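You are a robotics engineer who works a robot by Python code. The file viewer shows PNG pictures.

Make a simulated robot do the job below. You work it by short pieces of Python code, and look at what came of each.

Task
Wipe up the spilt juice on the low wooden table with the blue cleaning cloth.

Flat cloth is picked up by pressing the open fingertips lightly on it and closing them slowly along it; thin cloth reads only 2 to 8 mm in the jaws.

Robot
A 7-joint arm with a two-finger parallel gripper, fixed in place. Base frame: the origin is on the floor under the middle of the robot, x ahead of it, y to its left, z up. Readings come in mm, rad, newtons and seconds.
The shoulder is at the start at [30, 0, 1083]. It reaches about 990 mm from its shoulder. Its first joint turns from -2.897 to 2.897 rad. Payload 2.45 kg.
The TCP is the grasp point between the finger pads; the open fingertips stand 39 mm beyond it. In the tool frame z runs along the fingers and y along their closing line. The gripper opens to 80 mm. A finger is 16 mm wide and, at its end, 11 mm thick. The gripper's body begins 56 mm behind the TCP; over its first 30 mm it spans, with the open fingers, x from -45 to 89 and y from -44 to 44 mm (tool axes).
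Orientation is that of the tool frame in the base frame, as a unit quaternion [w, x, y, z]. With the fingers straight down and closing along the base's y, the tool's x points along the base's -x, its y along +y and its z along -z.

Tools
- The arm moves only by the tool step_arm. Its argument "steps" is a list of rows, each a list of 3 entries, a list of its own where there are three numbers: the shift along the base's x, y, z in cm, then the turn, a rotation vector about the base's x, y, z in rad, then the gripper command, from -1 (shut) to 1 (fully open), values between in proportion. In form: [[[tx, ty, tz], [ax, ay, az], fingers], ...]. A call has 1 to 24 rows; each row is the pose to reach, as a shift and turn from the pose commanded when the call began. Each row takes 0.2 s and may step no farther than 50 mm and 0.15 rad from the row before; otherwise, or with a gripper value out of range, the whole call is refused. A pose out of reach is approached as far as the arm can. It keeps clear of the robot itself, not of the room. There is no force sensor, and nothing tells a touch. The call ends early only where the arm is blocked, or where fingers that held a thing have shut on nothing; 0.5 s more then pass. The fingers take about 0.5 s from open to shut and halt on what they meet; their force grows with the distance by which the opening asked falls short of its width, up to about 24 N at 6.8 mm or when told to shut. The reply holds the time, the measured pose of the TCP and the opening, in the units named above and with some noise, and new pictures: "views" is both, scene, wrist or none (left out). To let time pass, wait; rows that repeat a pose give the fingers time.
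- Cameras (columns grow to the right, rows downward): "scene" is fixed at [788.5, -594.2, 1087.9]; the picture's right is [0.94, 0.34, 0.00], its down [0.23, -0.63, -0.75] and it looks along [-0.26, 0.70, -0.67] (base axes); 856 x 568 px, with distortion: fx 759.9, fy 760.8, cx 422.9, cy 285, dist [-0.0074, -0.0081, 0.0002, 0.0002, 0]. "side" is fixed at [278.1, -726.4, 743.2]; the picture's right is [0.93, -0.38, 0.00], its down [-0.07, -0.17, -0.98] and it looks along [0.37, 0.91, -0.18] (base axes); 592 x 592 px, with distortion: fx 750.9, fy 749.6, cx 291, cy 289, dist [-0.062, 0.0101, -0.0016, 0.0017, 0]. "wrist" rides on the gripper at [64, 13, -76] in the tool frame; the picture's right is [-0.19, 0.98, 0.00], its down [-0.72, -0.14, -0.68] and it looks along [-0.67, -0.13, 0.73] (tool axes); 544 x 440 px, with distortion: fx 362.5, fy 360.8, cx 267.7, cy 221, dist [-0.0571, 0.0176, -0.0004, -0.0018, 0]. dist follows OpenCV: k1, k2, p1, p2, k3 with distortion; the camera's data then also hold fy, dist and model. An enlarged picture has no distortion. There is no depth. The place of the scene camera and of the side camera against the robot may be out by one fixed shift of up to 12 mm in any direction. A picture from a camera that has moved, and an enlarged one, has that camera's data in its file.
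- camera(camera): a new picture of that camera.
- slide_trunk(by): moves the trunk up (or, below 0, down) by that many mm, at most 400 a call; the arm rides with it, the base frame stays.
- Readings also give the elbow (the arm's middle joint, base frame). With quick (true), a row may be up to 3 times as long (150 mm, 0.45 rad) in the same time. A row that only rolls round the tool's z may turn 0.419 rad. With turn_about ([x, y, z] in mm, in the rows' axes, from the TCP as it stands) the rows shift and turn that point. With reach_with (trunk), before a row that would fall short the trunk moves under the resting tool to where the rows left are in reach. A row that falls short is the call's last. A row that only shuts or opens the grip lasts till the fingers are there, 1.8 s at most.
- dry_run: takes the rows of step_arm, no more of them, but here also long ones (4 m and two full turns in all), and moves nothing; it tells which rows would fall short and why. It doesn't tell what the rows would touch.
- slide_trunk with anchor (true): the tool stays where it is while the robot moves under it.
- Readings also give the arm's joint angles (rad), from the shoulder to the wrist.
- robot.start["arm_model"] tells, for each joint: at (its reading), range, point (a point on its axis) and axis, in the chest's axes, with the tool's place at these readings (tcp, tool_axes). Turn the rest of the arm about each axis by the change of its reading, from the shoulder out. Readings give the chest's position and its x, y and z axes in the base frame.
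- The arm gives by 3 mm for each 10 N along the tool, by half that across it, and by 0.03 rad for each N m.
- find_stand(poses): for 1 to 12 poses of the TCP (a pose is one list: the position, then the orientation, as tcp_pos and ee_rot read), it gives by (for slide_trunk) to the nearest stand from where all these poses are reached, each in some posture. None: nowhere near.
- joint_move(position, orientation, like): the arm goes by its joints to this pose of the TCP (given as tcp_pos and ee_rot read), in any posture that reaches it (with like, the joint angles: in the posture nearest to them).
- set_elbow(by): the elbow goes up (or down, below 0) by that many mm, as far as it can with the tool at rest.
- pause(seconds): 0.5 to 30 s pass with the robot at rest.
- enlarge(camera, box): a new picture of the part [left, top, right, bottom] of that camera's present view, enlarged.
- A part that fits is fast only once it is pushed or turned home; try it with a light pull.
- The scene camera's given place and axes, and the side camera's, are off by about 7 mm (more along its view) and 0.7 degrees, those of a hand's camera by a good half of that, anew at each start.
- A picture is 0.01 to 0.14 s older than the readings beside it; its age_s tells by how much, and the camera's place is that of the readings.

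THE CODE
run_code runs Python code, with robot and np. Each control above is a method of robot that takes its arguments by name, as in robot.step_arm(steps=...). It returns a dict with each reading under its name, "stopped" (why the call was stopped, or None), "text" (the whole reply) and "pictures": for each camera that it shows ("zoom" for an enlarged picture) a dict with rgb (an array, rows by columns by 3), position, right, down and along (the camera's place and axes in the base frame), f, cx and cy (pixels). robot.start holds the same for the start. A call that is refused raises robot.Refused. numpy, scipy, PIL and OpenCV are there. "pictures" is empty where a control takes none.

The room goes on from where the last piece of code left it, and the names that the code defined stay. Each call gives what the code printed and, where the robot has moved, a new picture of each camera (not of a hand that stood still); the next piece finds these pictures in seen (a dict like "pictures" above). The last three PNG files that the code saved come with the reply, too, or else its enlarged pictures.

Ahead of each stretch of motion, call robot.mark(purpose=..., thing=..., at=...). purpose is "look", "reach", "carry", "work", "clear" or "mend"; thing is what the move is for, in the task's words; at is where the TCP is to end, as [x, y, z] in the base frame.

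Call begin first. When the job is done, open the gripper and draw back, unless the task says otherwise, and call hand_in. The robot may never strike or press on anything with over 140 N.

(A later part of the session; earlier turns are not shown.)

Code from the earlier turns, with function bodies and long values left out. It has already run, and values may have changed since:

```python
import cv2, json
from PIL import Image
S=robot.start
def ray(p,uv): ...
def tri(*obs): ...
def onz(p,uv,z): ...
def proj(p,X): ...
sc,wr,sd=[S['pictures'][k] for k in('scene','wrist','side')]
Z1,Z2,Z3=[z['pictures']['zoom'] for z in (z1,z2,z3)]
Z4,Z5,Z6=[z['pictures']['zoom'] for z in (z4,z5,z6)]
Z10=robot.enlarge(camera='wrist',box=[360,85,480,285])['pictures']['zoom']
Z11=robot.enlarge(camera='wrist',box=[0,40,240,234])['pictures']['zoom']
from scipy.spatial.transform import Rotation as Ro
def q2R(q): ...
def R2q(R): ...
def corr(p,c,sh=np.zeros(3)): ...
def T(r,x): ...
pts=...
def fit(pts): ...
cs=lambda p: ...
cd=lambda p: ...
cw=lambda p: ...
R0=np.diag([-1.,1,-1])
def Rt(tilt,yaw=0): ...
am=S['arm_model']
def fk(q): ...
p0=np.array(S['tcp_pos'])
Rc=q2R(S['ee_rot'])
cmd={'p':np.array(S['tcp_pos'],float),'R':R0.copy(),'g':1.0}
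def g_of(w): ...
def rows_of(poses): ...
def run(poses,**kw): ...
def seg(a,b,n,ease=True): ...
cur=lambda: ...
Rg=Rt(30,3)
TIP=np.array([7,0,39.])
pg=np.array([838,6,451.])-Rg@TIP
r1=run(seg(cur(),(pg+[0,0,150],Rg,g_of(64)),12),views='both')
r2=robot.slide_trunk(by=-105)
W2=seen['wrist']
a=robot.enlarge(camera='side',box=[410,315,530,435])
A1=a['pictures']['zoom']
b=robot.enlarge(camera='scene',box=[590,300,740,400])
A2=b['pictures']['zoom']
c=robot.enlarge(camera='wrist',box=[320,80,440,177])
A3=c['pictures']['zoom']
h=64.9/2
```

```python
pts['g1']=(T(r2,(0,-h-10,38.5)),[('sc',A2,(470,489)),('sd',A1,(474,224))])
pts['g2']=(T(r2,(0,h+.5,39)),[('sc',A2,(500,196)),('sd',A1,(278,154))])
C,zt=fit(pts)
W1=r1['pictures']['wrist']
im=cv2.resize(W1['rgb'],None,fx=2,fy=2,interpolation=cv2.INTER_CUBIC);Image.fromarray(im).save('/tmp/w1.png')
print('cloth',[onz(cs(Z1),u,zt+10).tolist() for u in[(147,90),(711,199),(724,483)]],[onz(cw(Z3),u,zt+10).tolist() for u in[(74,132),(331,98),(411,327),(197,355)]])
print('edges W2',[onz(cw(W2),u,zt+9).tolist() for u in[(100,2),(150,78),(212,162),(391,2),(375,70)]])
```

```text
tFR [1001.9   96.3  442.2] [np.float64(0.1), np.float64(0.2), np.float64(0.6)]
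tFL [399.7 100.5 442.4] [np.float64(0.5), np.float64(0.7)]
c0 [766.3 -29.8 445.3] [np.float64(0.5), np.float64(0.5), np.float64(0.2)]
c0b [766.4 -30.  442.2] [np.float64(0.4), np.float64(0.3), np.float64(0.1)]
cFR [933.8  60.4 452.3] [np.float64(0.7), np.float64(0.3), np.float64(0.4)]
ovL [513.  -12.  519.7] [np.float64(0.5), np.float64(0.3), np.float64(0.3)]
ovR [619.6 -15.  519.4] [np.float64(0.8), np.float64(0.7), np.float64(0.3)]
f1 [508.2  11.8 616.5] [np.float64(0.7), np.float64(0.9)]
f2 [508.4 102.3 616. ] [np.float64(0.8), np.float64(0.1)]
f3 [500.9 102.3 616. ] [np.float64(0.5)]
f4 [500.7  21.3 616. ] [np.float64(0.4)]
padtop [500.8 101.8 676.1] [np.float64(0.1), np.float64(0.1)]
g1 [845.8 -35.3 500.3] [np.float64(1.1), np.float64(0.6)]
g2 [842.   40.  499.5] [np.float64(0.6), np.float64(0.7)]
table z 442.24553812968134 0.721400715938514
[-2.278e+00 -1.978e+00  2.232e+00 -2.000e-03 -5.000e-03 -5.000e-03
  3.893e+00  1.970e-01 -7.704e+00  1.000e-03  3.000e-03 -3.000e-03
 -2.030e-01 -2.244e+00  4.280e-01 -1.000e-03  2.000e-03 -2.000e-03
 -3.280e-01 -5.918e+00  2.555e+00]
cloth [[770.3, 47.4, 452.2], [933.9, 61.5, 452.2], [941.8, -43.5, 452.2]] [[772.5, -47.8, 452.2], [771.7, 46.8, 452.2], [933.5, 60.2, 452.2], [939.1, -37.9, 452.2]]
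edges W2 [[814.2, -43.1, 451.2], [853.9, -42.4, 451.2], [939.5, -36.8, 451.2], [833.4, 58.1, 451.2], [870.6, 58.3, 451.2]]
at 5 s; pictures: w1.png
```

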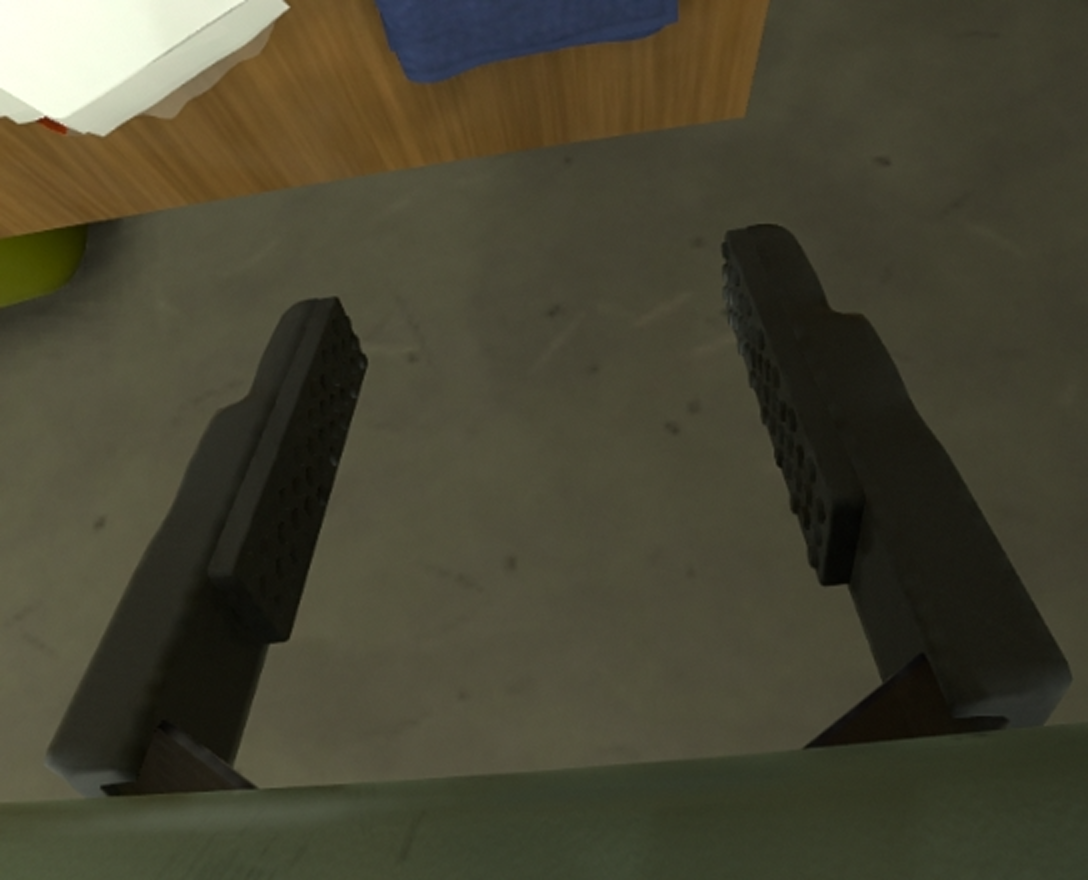

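```python
pg=np.array([840,7.5,447.])-Rg@TIP
robot.mark(purpose='reach',thing='blue cleaning cloth',at=list(map(float,pg)))
r3=run(seg(cur(),(pg,Rg,g_of(64)),6))
print(T(r3,TIP))
B1=robot.enlarge(camera='side',box=[410,335,530,455])['pictures']['zoom']
B2=robot.enlarge(camera='scene',box=[580,320,770,446])['pictures']['zoom']
B3=robot.enlarge(camera='wrist',box=[90,20,450,260])['pictures']['zoom']
```

```text
time: 6.7 | tcp_pos: [825.3, 7.7, 484.7] | ee_rot: [0.257, -0.027, 0.966, 0.005] | gripper_width: 64.9 | joint angles: [-0.009, 1.674, -0.016, 0.677, 0.126, 0.271, -0.154] | elbow: [430.1, 3.4, 893.6] | joints allow a turn about the tool's z of: [3.665, -3.491] | trunk travel left (down, up): [-7.0, 533.0] | chest position: [0.9, 0.2, 976.6] | chest axes: [[1.0, 0.0001, -0.0003], [-0.0001, 1.0, 0.0], [0.0003, 0.0, 1.0]] STOP None cmd [826.6   6.8 484.3]
[838.58962987   8.2708474  447.37628273]
at 7 s; pictures: scene, wrist, side, 076_zoom.png, 077_zoom.png, 078_zoom.png
```

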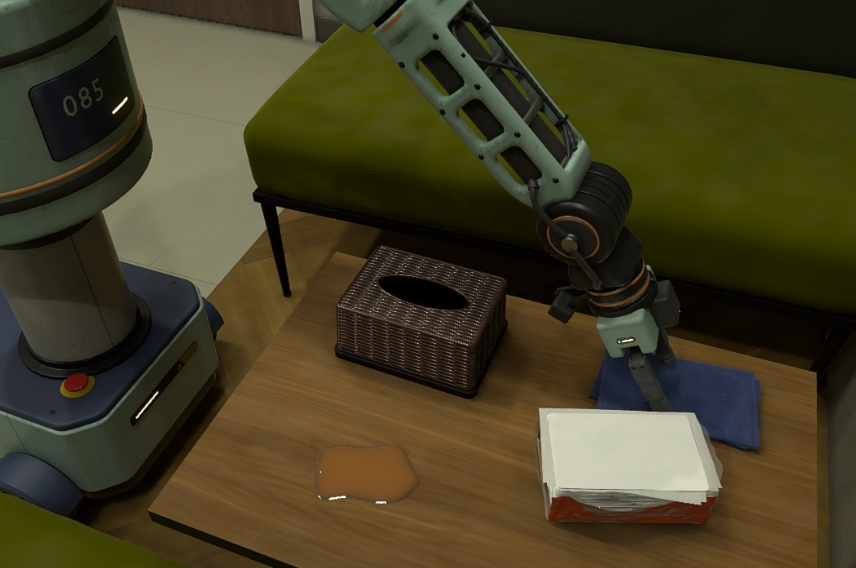

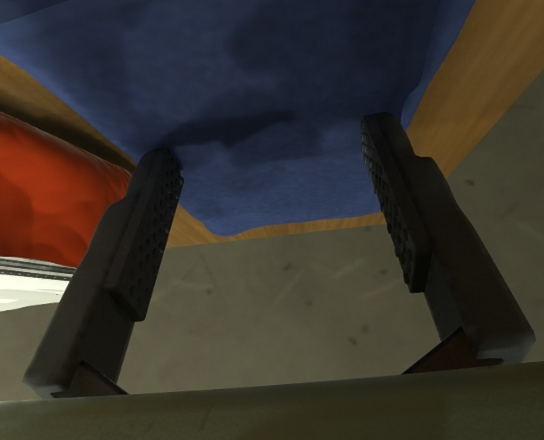

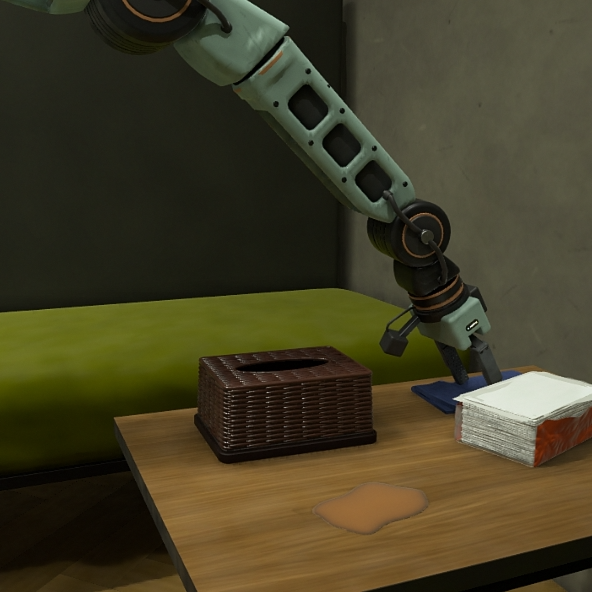

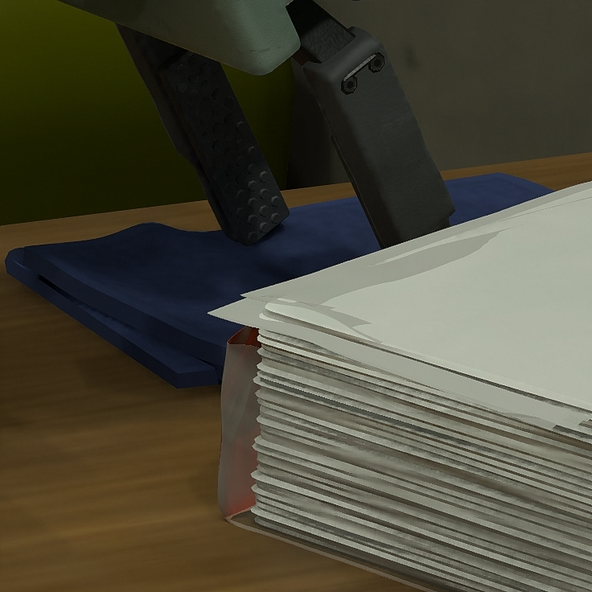

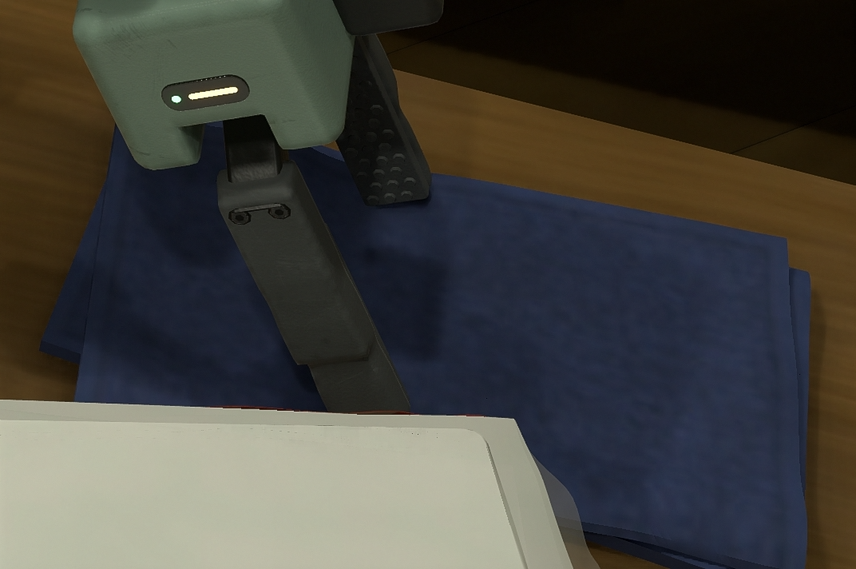

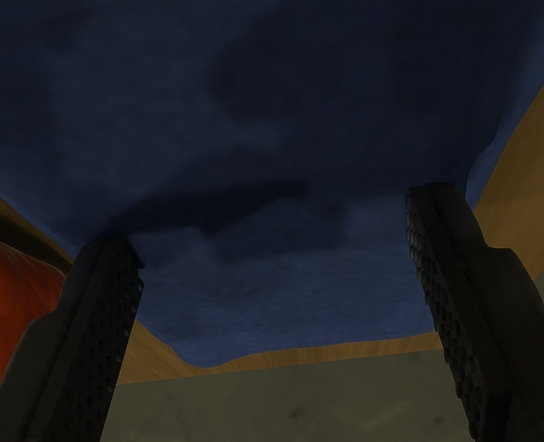

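```python
pg2=pg+[0,0,-2]
robot.mark(purpose='reach',thing='blue cleaning cloth',at=list(map(float,pg2)))
poses=[(pg2,Rg,g_of(w)) for w in np.linspace(64,0,19)]
r4=run(poses)
print(T(r4,TIP))
B1=robot.enlarge(camera='side',box=[410,335,530,455])['pictures']['zoom']
B2=robot.enlarge(camera='scene',box=[580,320,770,446])['pictures']['zoom']
```

```text
time: 35.2 | tcp_pos: [824.5, 8.2, 480.6] | ee_rot: [0.257, -0.027, 0.966, 0.005] | gripper_width: 0.1 | joint angles: [-0.01, 1.682, -0.019, 0.663, 0.124, 0.276, -0.15] | elbow: [429.5, 1.1, 892.3] | joints allow a turn about the tool's z of: [3.665, -3.491] | trunk travel left (down, up): [-7.0, 533.0] | chest position: [0.8, 0.2, 976.6] | chest axes: [[1.0, 0.0001, -0.0004], [-0.0001, 1.0, 0.0], [0.0004, 0.0, 1.0]] STOP None cmd [826.6   6.8 482.3]
[837.78962987   8.7708474  443.27628273]
at 35 s; pictures: scene, wrist, side, 081_zoom.png, 082_zoom.png
```

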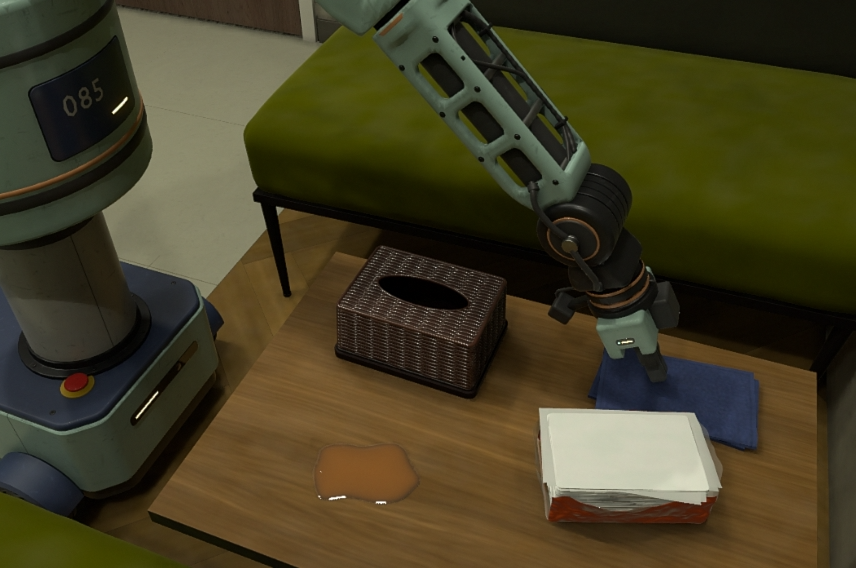

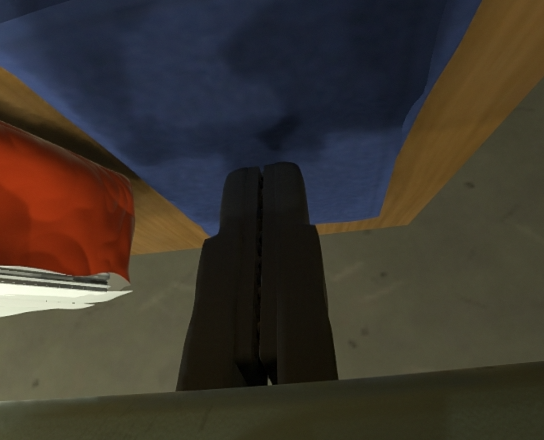

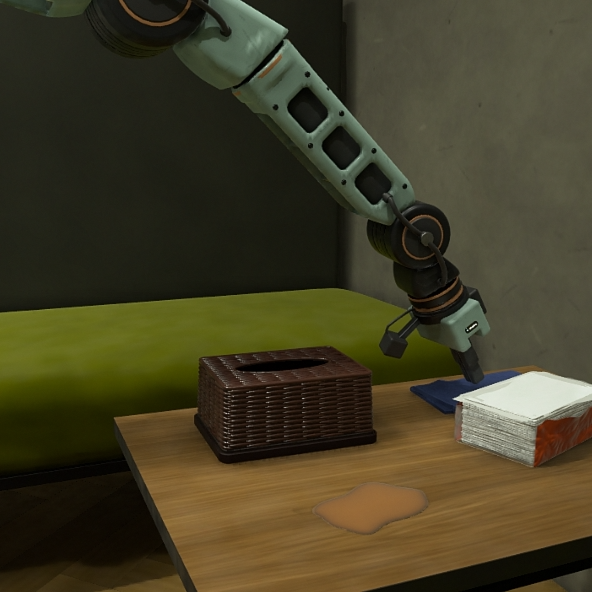

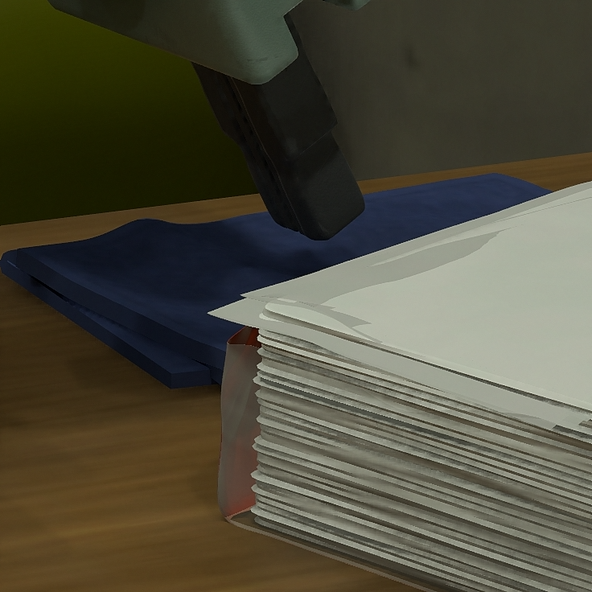

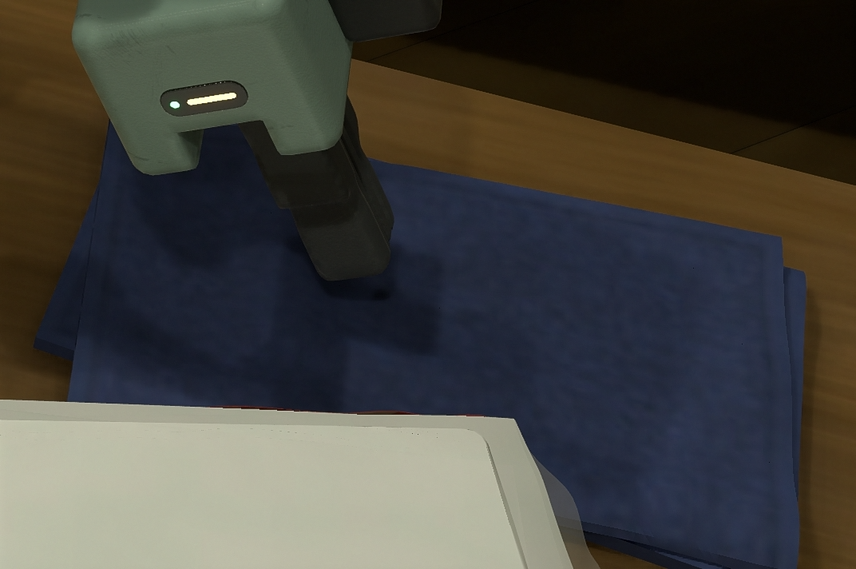

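```python
D=robot.enlarge(camera='wrist',box=[205,130,325,227])['pictures']['zoom']
rgb=np.clip(255*(D['rgb']/255.)**.5,0,255).astype(np.uint8);Image.fromarray(rgb).save('/tmp/d.png')
for n,p in (('a3',A3),('z10',Z10)):
    Image.fromarray(np.clip(255*(p['rgb']/255.)**.5,0,255).astype(np.uint8)).save(f'/tmp/{n}.png')
def intool(r,X): return q2R(r['ee_rot']).T@(np.array(X)-r['tcp_pos'])
X,e=tri((cs(B2),(352,279)),(cd(B1),(347,227)));print(X,e,intool(r4,X))
```

```text
[833.5  -4.4 467.1] [0.0, 0.0] [ -0.46604271 -13.01667928  15.88580702]
at 35 s; pictures: d.png, a3.png, z10.png
```

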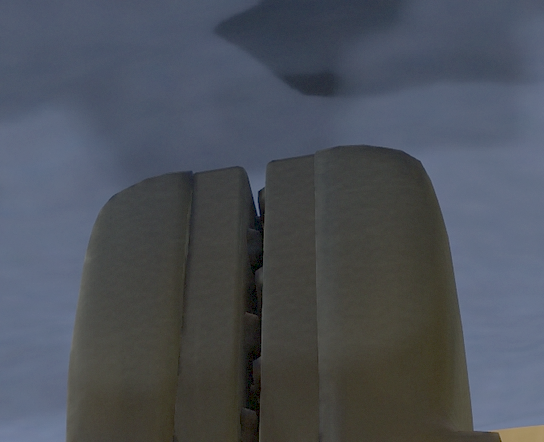

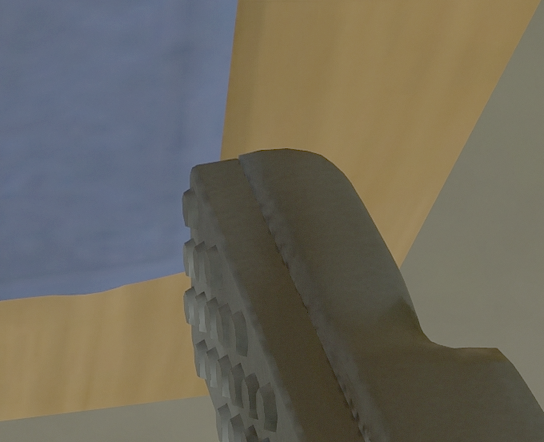

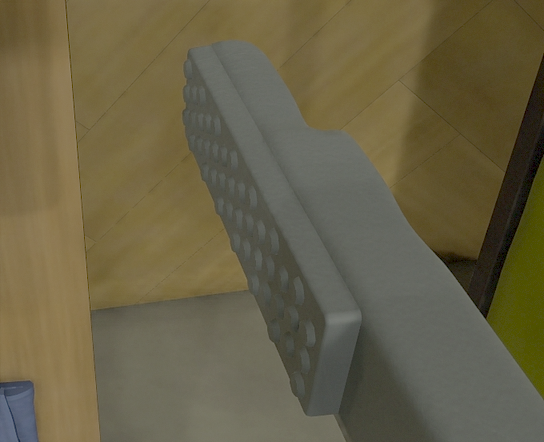

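```python
def toolpt(r,p,uv,x=7.5):
    o,d=ray(cw(p),uv);R=q2R(r['ee_rot']);o=R.T@(o-r['tcp_pos']);d=R.T@d
    return (o+d*(x-o[0])/d[0]).round(2)
print(toolpt(S,Z10,(189,48)),toolpt(r2,A3,(192,165)),toolpt(r4,D,(267,161)))
print(toolpt(S,Z10,(211,45)),toolpt(r2,A3,(238,158)),toolpt(r4,D,(314,154)))
# pad rear corner
print(toolpt(S,wr,(446,228)),toolpt(r2,W2,(417,253)))
for r,p in((S,Z10),(r2,A3),(r4,D)):
    R=q2R(r['ee_rot']);print(R.T@(p['position']-r['tcp_pos']),R.T@p['along'])
```

```text
[ 7.5  40.59 38.21] [ 7.5  33.15 37.97] [ 7.5   0.63 12.61]
[ 7.5  43.78 37.92] [ 7.5  36.5  37.83] [ 7.5   3.66 12.54]
[  7.5   40.1  -20.46] [  7.5   32.58 -23.43]
[ 64.97293985  12.96992706 -76.63007294] [-0.66759993 -0.1313636   0.7327364 ]
[ 66.91302783  12.50853825 -75.23923961] [-0.67000901 -0.13053158  0.73091341]
[ 63.82506783  12.6682825  -75.77681265] [-0.6699074  -0.12982674  0.73096705]
at 35 s; pictures: none, as the robot has not moved
```

```python
Rs=q2R(S['ee_rot']);wc=cw(wr)
camT={'position':Rs.T@(wc['position']-S['tcp_pos']),'right':Rs.T@wc['right'],'down':Rs.T@wc['down'],'along':Rs.T@wc['along']}
print(camT)
def toolpt(p,uv,x=7.5):
    o,d=ray({**p,**camT},uv);return (o+d*(x-o[0])/d[0]).round(2)
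print(toolpt(Z10,(189,48)),toolpt(A3,(192,165)),toolpt(D,(267,161)))
print(toolpt(Z10,(211,45)),toolpt(A3,(238,158)),toolpt(D,(314,154)))
print(toolpt(Z10,(328,322)),toolpt(W2,(417,253)),toolpt(seen['wrist'],(260,362)))
print(toolpt(Z11,(349,242)),toolpt(W1,(168.3,148.3)),toolpt(D,(243,166)))
```

```text
{'position': array([ 66.33933406,  13.03446556, -74.78889812]), 'right': array([-1.91284713e-01,  9.81611486e-01, -5.45431790e-04]), 'down': array([-0.71875941, -0.14056227, -0.68091139]), 'along': array([-0.6683548 , -0.12983225,  0.73232105])}
[ 7.5  40.59 38.21] [ 7.5  33.03 33.62] [ 7.5   0.52 14.04]
[ 7.5  43.78 37.92] [ 7.5  36.28 33.46] [ 7.5   3.61 13.96]
[  7.5   39.94 -21.27] [  7.5   32.35 -26.21] [  7.5    0.24 -45.99]
[  7.5  -40.96  39.21] [  7.5  -33.49  34.15] [ 7.5  -1.07 13.92]
at 35 s; pictures: none, as the robot has not moved
```

```python
tipz=lambda w:14.3+0.309*w
pts['g1']=(T(r2,(0,-h-10,tipz(64.9)-.5)),[('sc',A2,(470,489)),('sd',A1,(474,224))])
pts['g2']=(T(r2,(0,h+.5,tipz(64.9))),[('sc',A2,(500,196)),('sd',A1,(278,154))])
pts['g3']=(T(r4,(0,-10,tipz(0)-.5)),[('sc',B2,(352,279)),('sd',B1,(347,227))])
pts['g4']=(T(r3,(0,h+.5,tipz(64.9))),[('sc',B2,(398,203)),('sd',B1,(270,232))])
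C,zt=fit(pts)
print('r3 tip',T(r3,(7,0,tipz(64.9))))
for i in range(4):
    r=robot.camera(camera='wrist');print(r.get('tcp_pos'),r['pictures']['wrist']['position'])
print('cloth now',[onz(cs(B2),u,zt+9).tolist() for u in[(782,237),(805,272),(35,340)]])
print('edges',[onz(cw(seen['wrist']),u,zt+8).tolist() for u in[(0,68),(100,145),(205,232),(480,2),(420,110),(380,217)]])
```

```text
tFR [999.1  97.8 445.3] [np.float64(0.3), np.float64(0.3), np.float64(0.1)]
tFL [401.5  98.1 445.2] [np.float64(0.3), np.float64(0.2)]
c0 [765.2 -28.3 448.1] [np.float64(0.6), np.float64(0.6), np.float64(0.2)]
c0b [765.2 -28.6 445.1] [np.float64(0.6), np.float64(0.4), np.float64(0.2)]
cFR [931.3  61.7 455.6] [np.float64(0.8), np.float64(0.4), np.float64(0.5)]
ovL [513.4 -11.5 521. ] [np.float64(0.5), np.float64(0.5), np.float64(0.3)]
ovR [619.2 -14.2 521. ] [np.float64(0.7), np.float64(0.7), np.float64(0.3)]
f1 [508.2  11.8 616.5] [np.float64(0.5), np.float64(0.7)]
f2 [508.4 102.3 616. ] [np.float64(0.7), np.float64(0.3)]
f3 [500.9 102.3 616. ] [np.float64(0.7)]
f4 [500.7  21.3 616. ] [np.float64(0.4)]
padtop [501.  102.1 676. ] [np.float64(0.1), np.float64(0.1)]
g1 [843.5 -35.4 504.3] [np.float64(0.7), np.float64(0.7)]
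g2 [839.6  39.9 503.5] [np.float64(0.3), np.float64(0.6)]
g3 [831.9  -1.5 468.7] [np.float64(0.3), np.float64(1.2)]
g4 [840.5  41.4 454.7] [np.float64(0.5), np.float64(0.1)]
table z 445.1990240774134 0.6449466731844407
[-3.293e+00 -2.345e+00  4.795e+00 -2.000e-03 -5.000e-03 -1.000e-02
  4.655e+00  2.530e-01 -3.211e+00  3.000e-03  2.000e-03 -7.000e-03
 -3.250e-01 -2.322e+00  1.000e-01 -3.000e-03  4.000e-03 -4.000e-03
 -3.160e-01 -2.677e+00  1.248e+00]
r3 tip [836.28398888   8.16148773 451.40821116]
None [730.9  15.9 514.6]
None [730.9  15.9 514.6]
None [730.9  15.9 514.6]
None [730.9  15.9 514.6]
cloth now [[930.5, 63.9, 454.2], [936.4, 54.0, 454.2], [764.6, -34.7, 454.2]]
edges [[786.7, -43.0, 453.2], [822.0, -40.3, 453.2], [926.4, -36.4, 453.2], [789.0, 58.0, 453.2], [826.7, 56.6, 453.2], [937.3, 65.3, 453.2]]
at 35 s; pictures: none, as the robot has not moved
```

```python
def tcp_for(tip,w,R): return np.array(tip,float)-R@np.array([7,0,tipz(w)])
tipg=np.array([838,7.5,448.5])
w0=66
pg=tcp_for(tipg,w0,Rg)
robot.mark(purpose='mend',thing='blue cleaning cloth',at=list(map(float,pg)))
up=tcp_for(tipg+[0,0,15],w0,Rg)
poses=seg(cur(),(up,Rg,g_of(w0)),3,ease=False)+[(tcp_for(tipg+[0,0,dz],w0,Rg),Rg,g_of(w0)) for dz in (14,12,9,5,2,0)]
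r5=run(poses)
print(T(r5,(7,0,tipz(r5['gripper_width']))))
E1=robot.enlarge(camera='side',box=[410,335,530,455])['pictures']['zoom']
```

```text
time: 37.3 | tcp_pos: [826.7, 8.3, 483.8] | ee_rot: [0.259, -0.027, 0.966, 0.006] | gripper_width: 66.0 | joint angles: [-0.01, 1.682, -0.017, 0.658, 0.124, 0.279, -0.15] | elbow: [430.3, 2.5, 892.4] | joints allow a turn about the tool's z of: [3.665, -3.491] | trunk travel left (down, up): [-7.0, 533.0] | chest position: [0.7, 0.2, 976.6] | chest axes: [[1.0, 0.0001, -0.0002], [-0.0001, 1.0, 0.0], [0.0002, 0.0, 1.0]] STOP None cmd [826.7   6.9 482. ]
[837.98024361   8.84346658 450.25697712]
at 37 s; pictures: scene, wrist, side, 090_zoom.png
```

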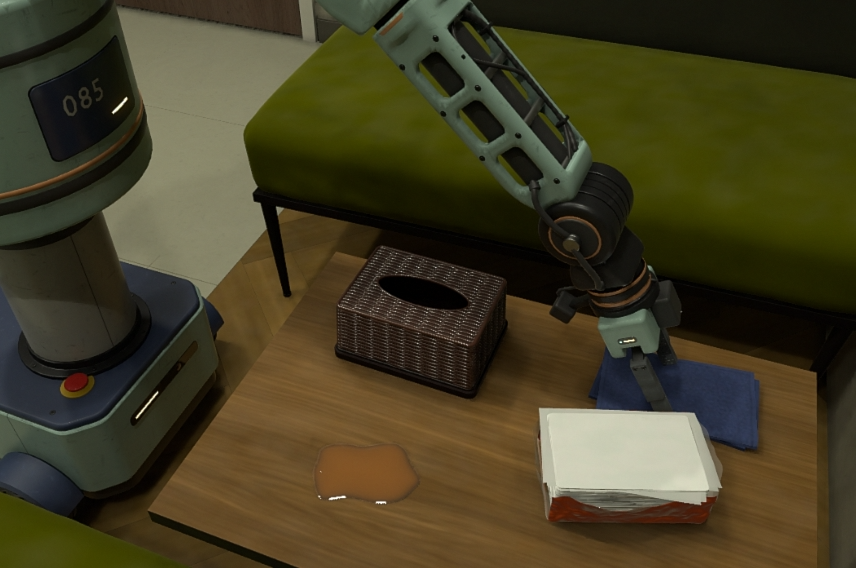

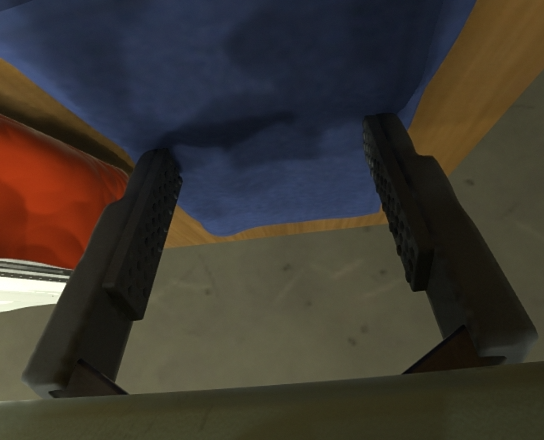

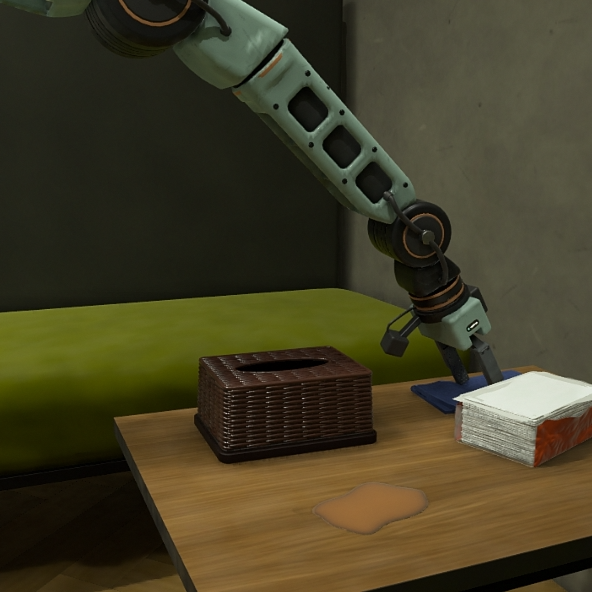

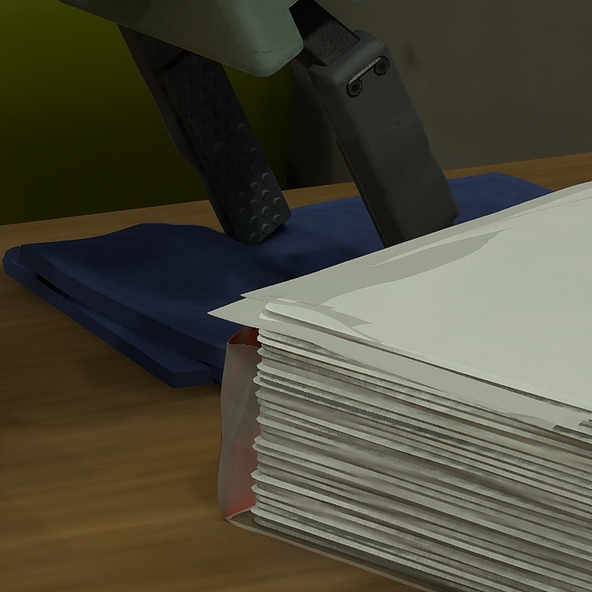

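```python
ws=np.linspace(66,12,17)[1:]
poses=[(tcp_for(tipg,w,Rg),Rg,g_of(w)) for w in ws]
poses+=[(tcp_for(tipg,9,Rg),Rg,-1),(tcp_for(tipg,9,Rg),Rg,-1)]
robot.mark(purpose='reach',thing='blue cleaning cloth',at=list(map(float,poses[-1][0])))
print(robot.dry_run(steps=rows_of(poses))['text'])
r6=run(poses)
print(T(r6,(7,0,tipz(r6['gripper_width']))))
E1=robot.enlarge(camera='side',box=[410,335,530,455])['pictures']['zoom']
E2=robot.enlarge(camera='scene',box=[580,320,770,446])['pictures']['zoom']
```

```text
every row is in reach
time: 41.8 | tcp_pos: [837.2, 6.9, 466.6] | ee_rot: [0.261, -0.026, 0.965, 0.007] | gripper_width: 8.5 | joint angles: [-0.012, 1.801, -0.035, 0.442, 0.122, 0.374, -0.126] | elbow: [417.5, 1.4, 845.5] | joints allow a turn about the tool's z of: [3.316, -3.142] | trunk travel left (down, up): [-7.0, 533.0] | chest position: [0.6, 0.2, 976.6] | chest axes: [[1.0, 0.0001, -0.0001], [-0.0001, 1.0, 0.0], [0.0001, 0.0, 1.0]] STOP None cmd [835.5   7.4 466.8]
[839.68270933   7.03271205 448.45268769]
at 42 s; pictures: scene, wrist, side, 094_zoom.png, 095_zoom.png
```

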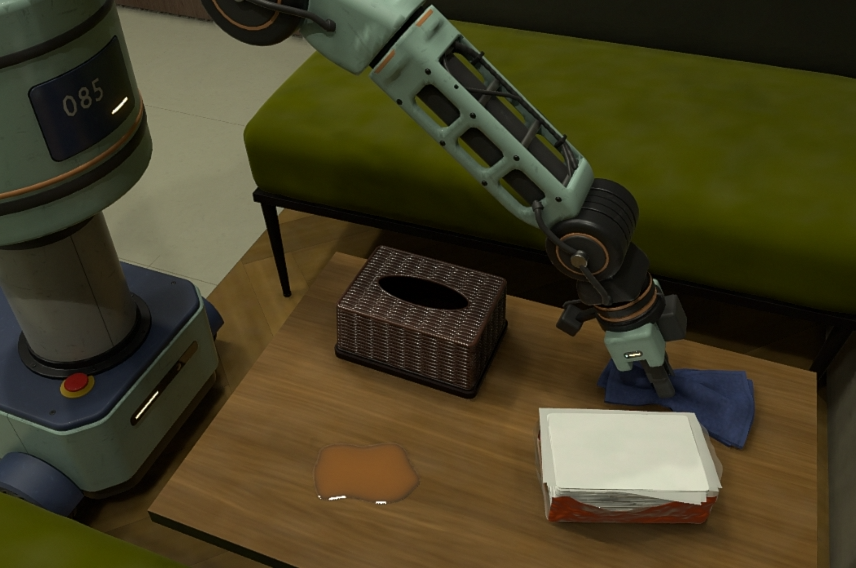

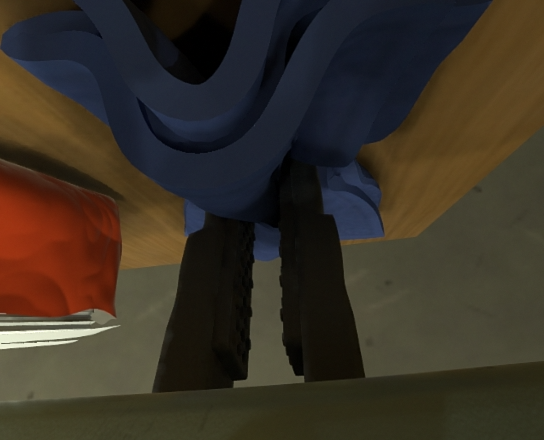

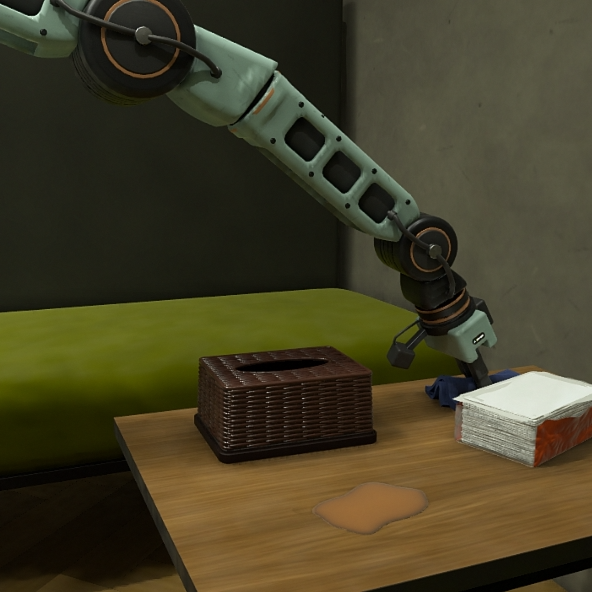

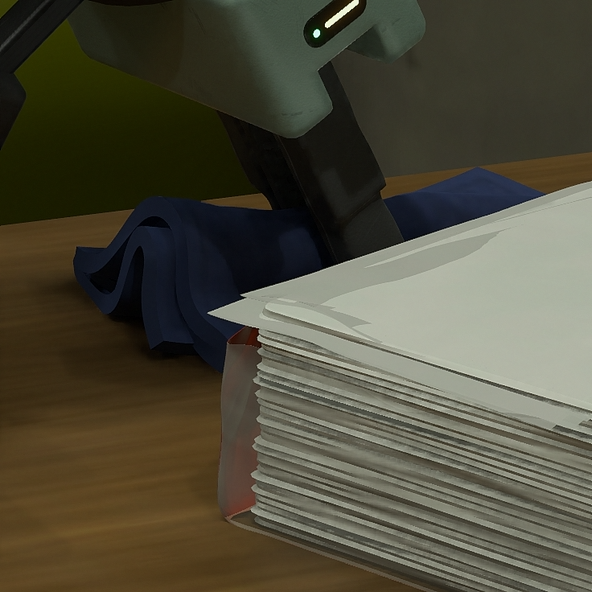

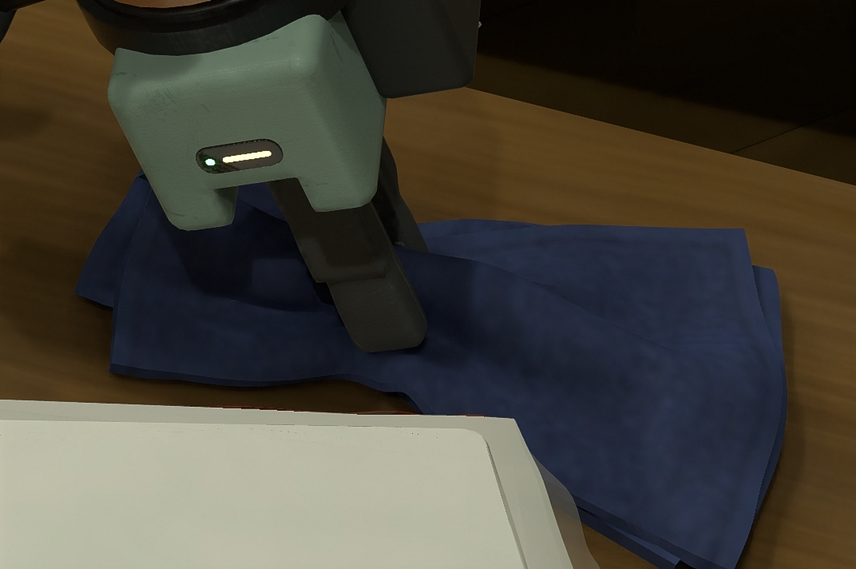

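```python
pl=tcp_for([805,0,590],9,Rg)
robot.mark(purpose='carry',thing='blue cleaning cloth',at=list(map(float,pl)))
p0=cmd['p'].copy()
poses=[]
for i in range(1,9):
    s=i/8;s=s*s*(3-2*s)
    poses.append((p0+(pl-p0)*np.array([s*s,s*s,s]),Rg,-1))
r7=run(poses)
E1=robot.enlarge(camera='side',box=[370,230,570,430])['pictures']['zoom']
E2=robot.enlarge(camera='scene',box=[540,220,820,406])['pictures']['zoom']
```

```text
time: 44.7 | tcp_pos: [801.5, 1.1, 610.0] | ee_rot: [0.26, -0.026, 0.965, 0.007] | gripper_width: 8.5 | joint angles: [0.014, 1.293, 0.014, 1.159, 0.113, 0.166, -0.173] | elbow: [434.2, -6.6, 1049.8] | joints allow a turn about the tool's z of: [4.014, -3.84] | trunk travel left (down, up): [-7.0, 533.0] | chest position: [0.8, 0.2, 976.6] | chest axes: [[1.0, 0.0001, -0.0003], [-0.0001, 1.0, 0.0], [0.0003, 0.0, 1.0]] STOP None cmd [ 8.025e+02 -1.000e-01  6.083e+02]
at 45 s; pictures: scene, wrist, side, 098_zoom.png, 099_zoom.png
```

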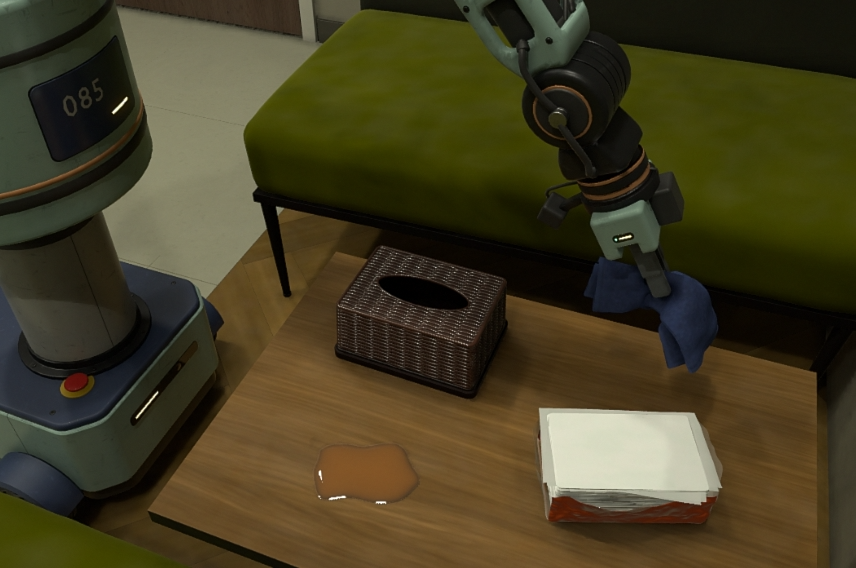

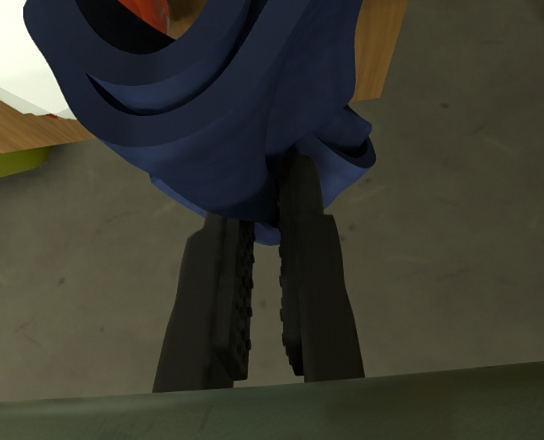

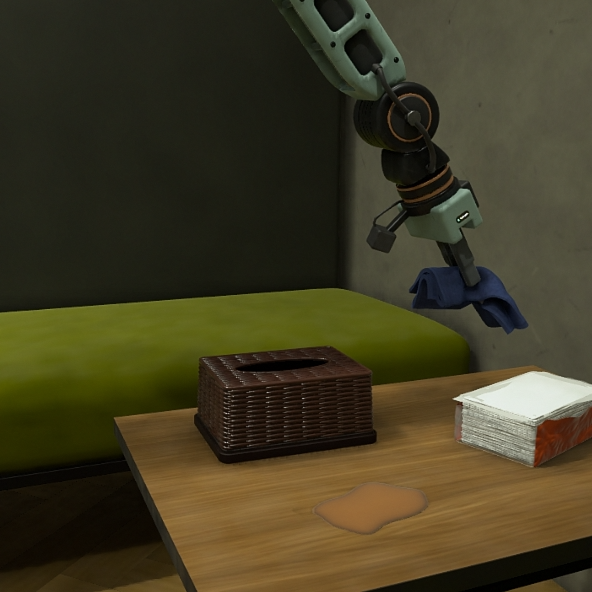

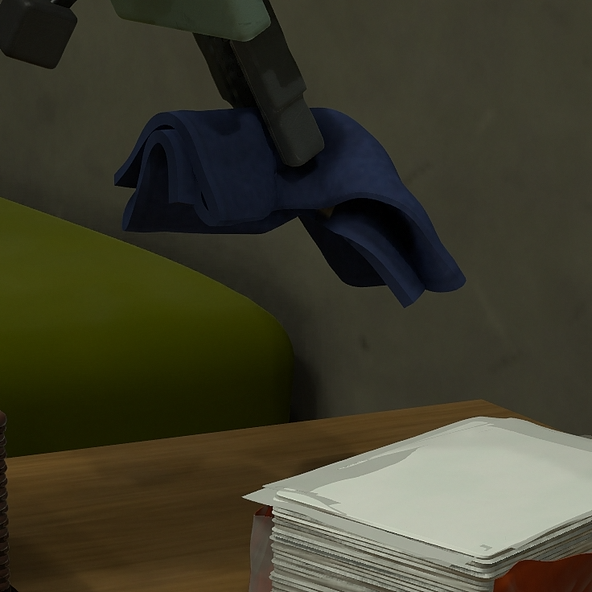

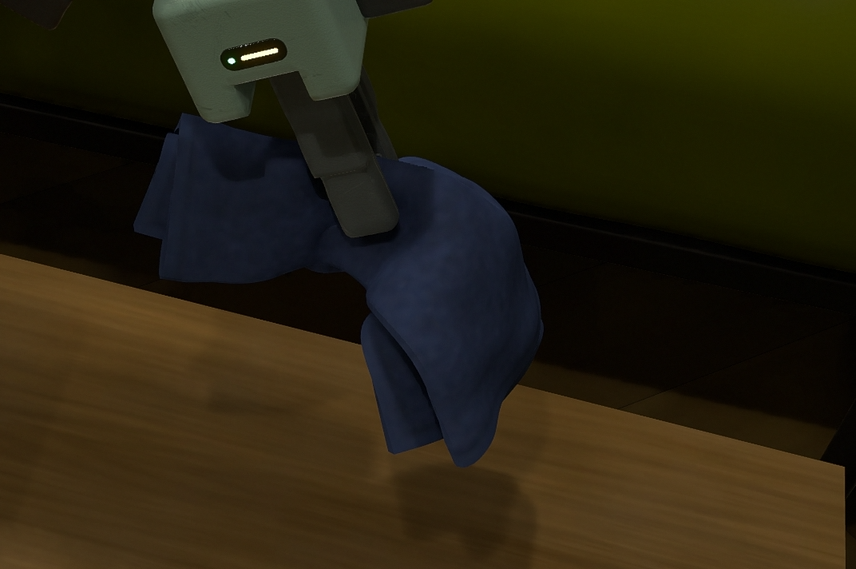

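```python
from scipy.interpolate import CubicSpline, PchipInterpolator
def spline(P,n,prof=None):
    P=np.array(P,float);d=np.r_[0,np.cumsum(np.linalg.norm(np.diff(P,axis=0),axis=1))]
    f=PchipInterpolator(d,P);s=np.arange(1,n+1)/n
    if prof: s=prof(s)
    return f(s*d[-1])
ease=lambda s:s*s*(3-2*s)
pud=np.array([onz(cs(Z4),u,zt) for u in[(175,165),(290,130),(420,147),(570,127),(660,175),(741,340),(650,445),(540,474),(350,440),(190,453),(130,310)]]);print(pud[:,:2].tolist())
P=spline([[805,0,590],[725,-105,585],[660,-185,555],[642,-190,495],[622,-191,451]],14,ease)
carry=[(tcp_for(t,9,Rg),Rg,-1) for t in P]
P=spline([[622,-191,451],[605,-194,449.5],[550,-210,449.5],[490,-222,449.5]],13)
wipe=[(tcp_for(t,9,Rg),Rg,-1) for t in P]
t=robot.dry_run(steps=rows_of(carry+wipe[3:]))['text'];print(t)
if t.startswith('every'):
    robot.mark(purpose='carry',thing='blue cleaning cloth',at=list(map(float,carry[-1][0])))
    r8=run(carry)
    print(T(r8,(7,0,tipz(r8['gripper_width']))))
    E1=robot.enlarge(camera='side',box=[290,380,500,590])['pictures']['zoom']
    E2=robot.enlarge(camera='scene',box=[280,370,570,563])['pictures']['zoom']
```

```text
[[523.6, -194.1], [539.6, -179.8], [563.1, -174.9], [586.6, -161.2], [605.7, -165.1], [631.6, -192.1], [624.5, -217.0], [609.3, -228.8], [576.6, -234.3], [552.3, -246.2], [529.9, -224.4]]
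every row is in reach
time: 47.8 | tcp_pos: [618.1, -191.1, 470.2] | ee_rot: [0.262, -0.025, 0.965, 0.007] | gripper_width: 8.5 | joint angles: [0.592, 1.436, 0.269, 1.52, -0.206, -0.243, -0.456] | elbow: [375.2, -218.7, 993.1] | joints allow a turn about the tool's z of: [5.585, -4.538] | trunk travel left (down, up): [-7.0, 533.0] | chest position: [0.7, 0.2, 976.7] | chest axes: [[1.0, 0.0, -0.0002], [0.0, 1.0, 0.0], [0.0002, 0.0, 1.0]] STOP None cmd [ 619.5 -191.1  469.3]
[ 620.61772759 -190.96173491  452.05755439]
at 48 s; pictures: scene, wrist, side, 103_zoom.png, 104_zoom.png
```

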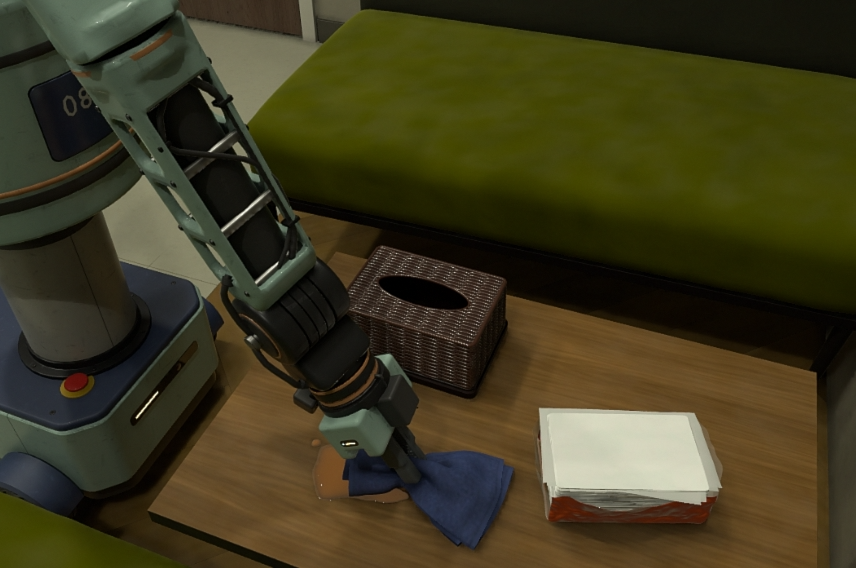

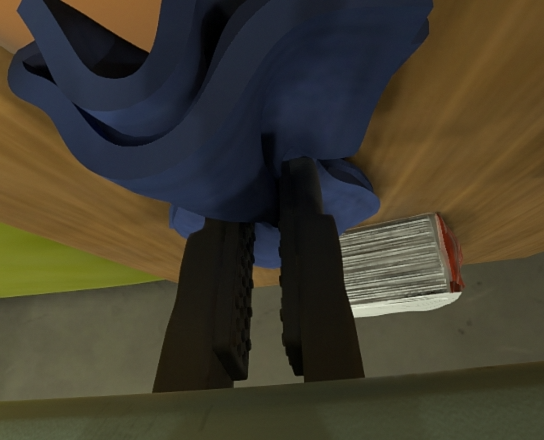

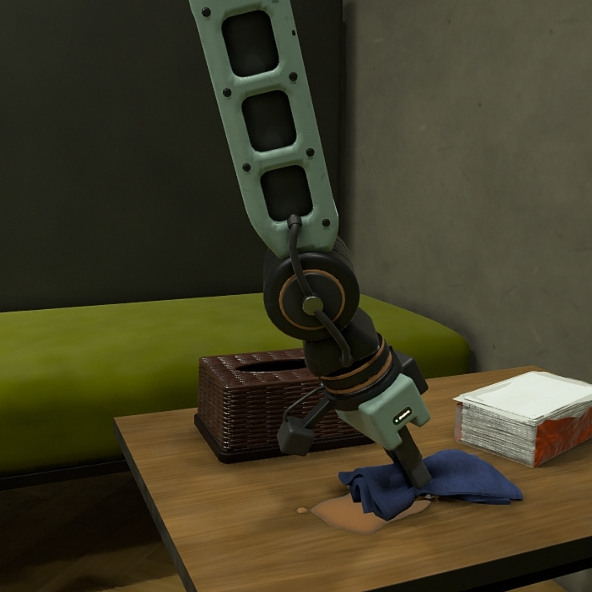

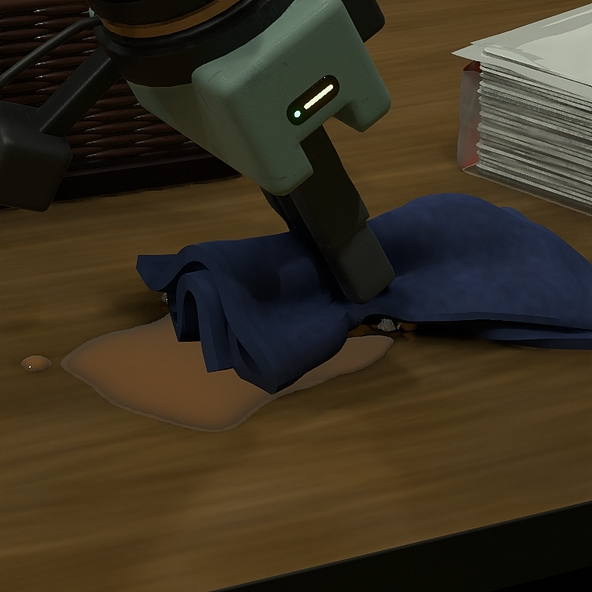

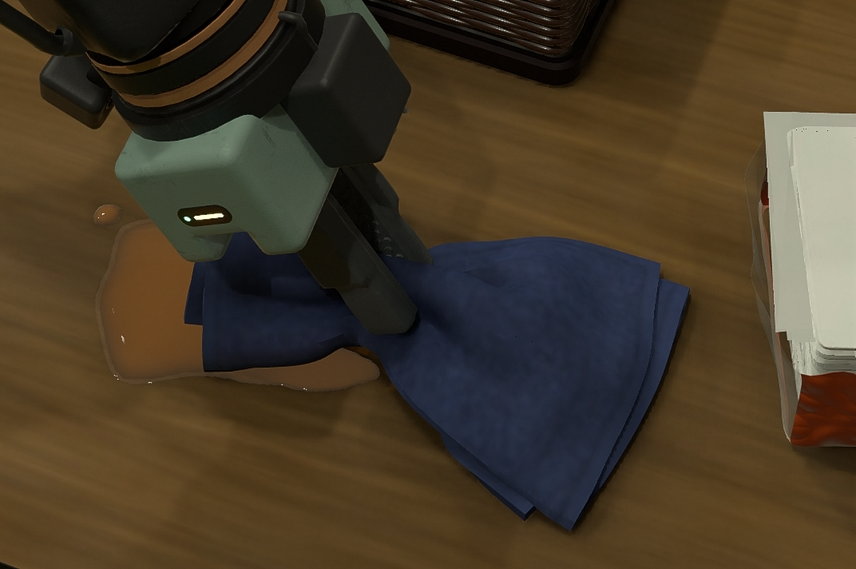

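```python
print(onz(cs(E2),(106,214),zt))
P=spline([[622,-191,451],[605,-194,449.5],[550,-206,449.5],[480,-208,449.5]],20)
wipe=[(tcp_for(t,9,Rg),Rg,-1) for t in P]
robot.mark(purpose='work',thing='spilt juice',at=list(map(float,wipe[-1][0])))
r9=run(wipe)
print(T(r9,(7,0,tipz(r9['gripper_width']))))
E1=robot.enlarge(camera='side',box=[190,350,460,592])['pictures']['zoom']
E2=robot.enlarge(camera='scene',box=[200,370,490,563])['pictures']['zoom']
```

```text
[ 515.5 -188.9  445.2]
time: 52.2 | tcp_pos: [477.4, -209.2, 470.4] | ee_rot: [0.263, -0.026, 0.965, 0.007] | gripper_width: 8.5 | joint angles: [0.792, 1.393, 0.237, 1.881, -0.316, -0.513, -0.541] | elbow: [320.6, -283.1, 1014.0] | joints allow a turn about the tool's z of: [5.585, -4.363] | trunk travel left (down, up): [-7.0, 533.0] | chest position: [0.7, -0.4, 977.8] | chest axes: [[1.0, 0.0001, -0.0002], [-0.0001, 1.0, 0.0], [0.0002, 0.0, 1.0]] STOP None cmd [ 477.5 -208.1  467.8]
[ 479.95270142 -209.06547271  452.26241416]
at 52 s; pictures: scene, wrist, side, 107_zoom.png, 108_zoom.png
```

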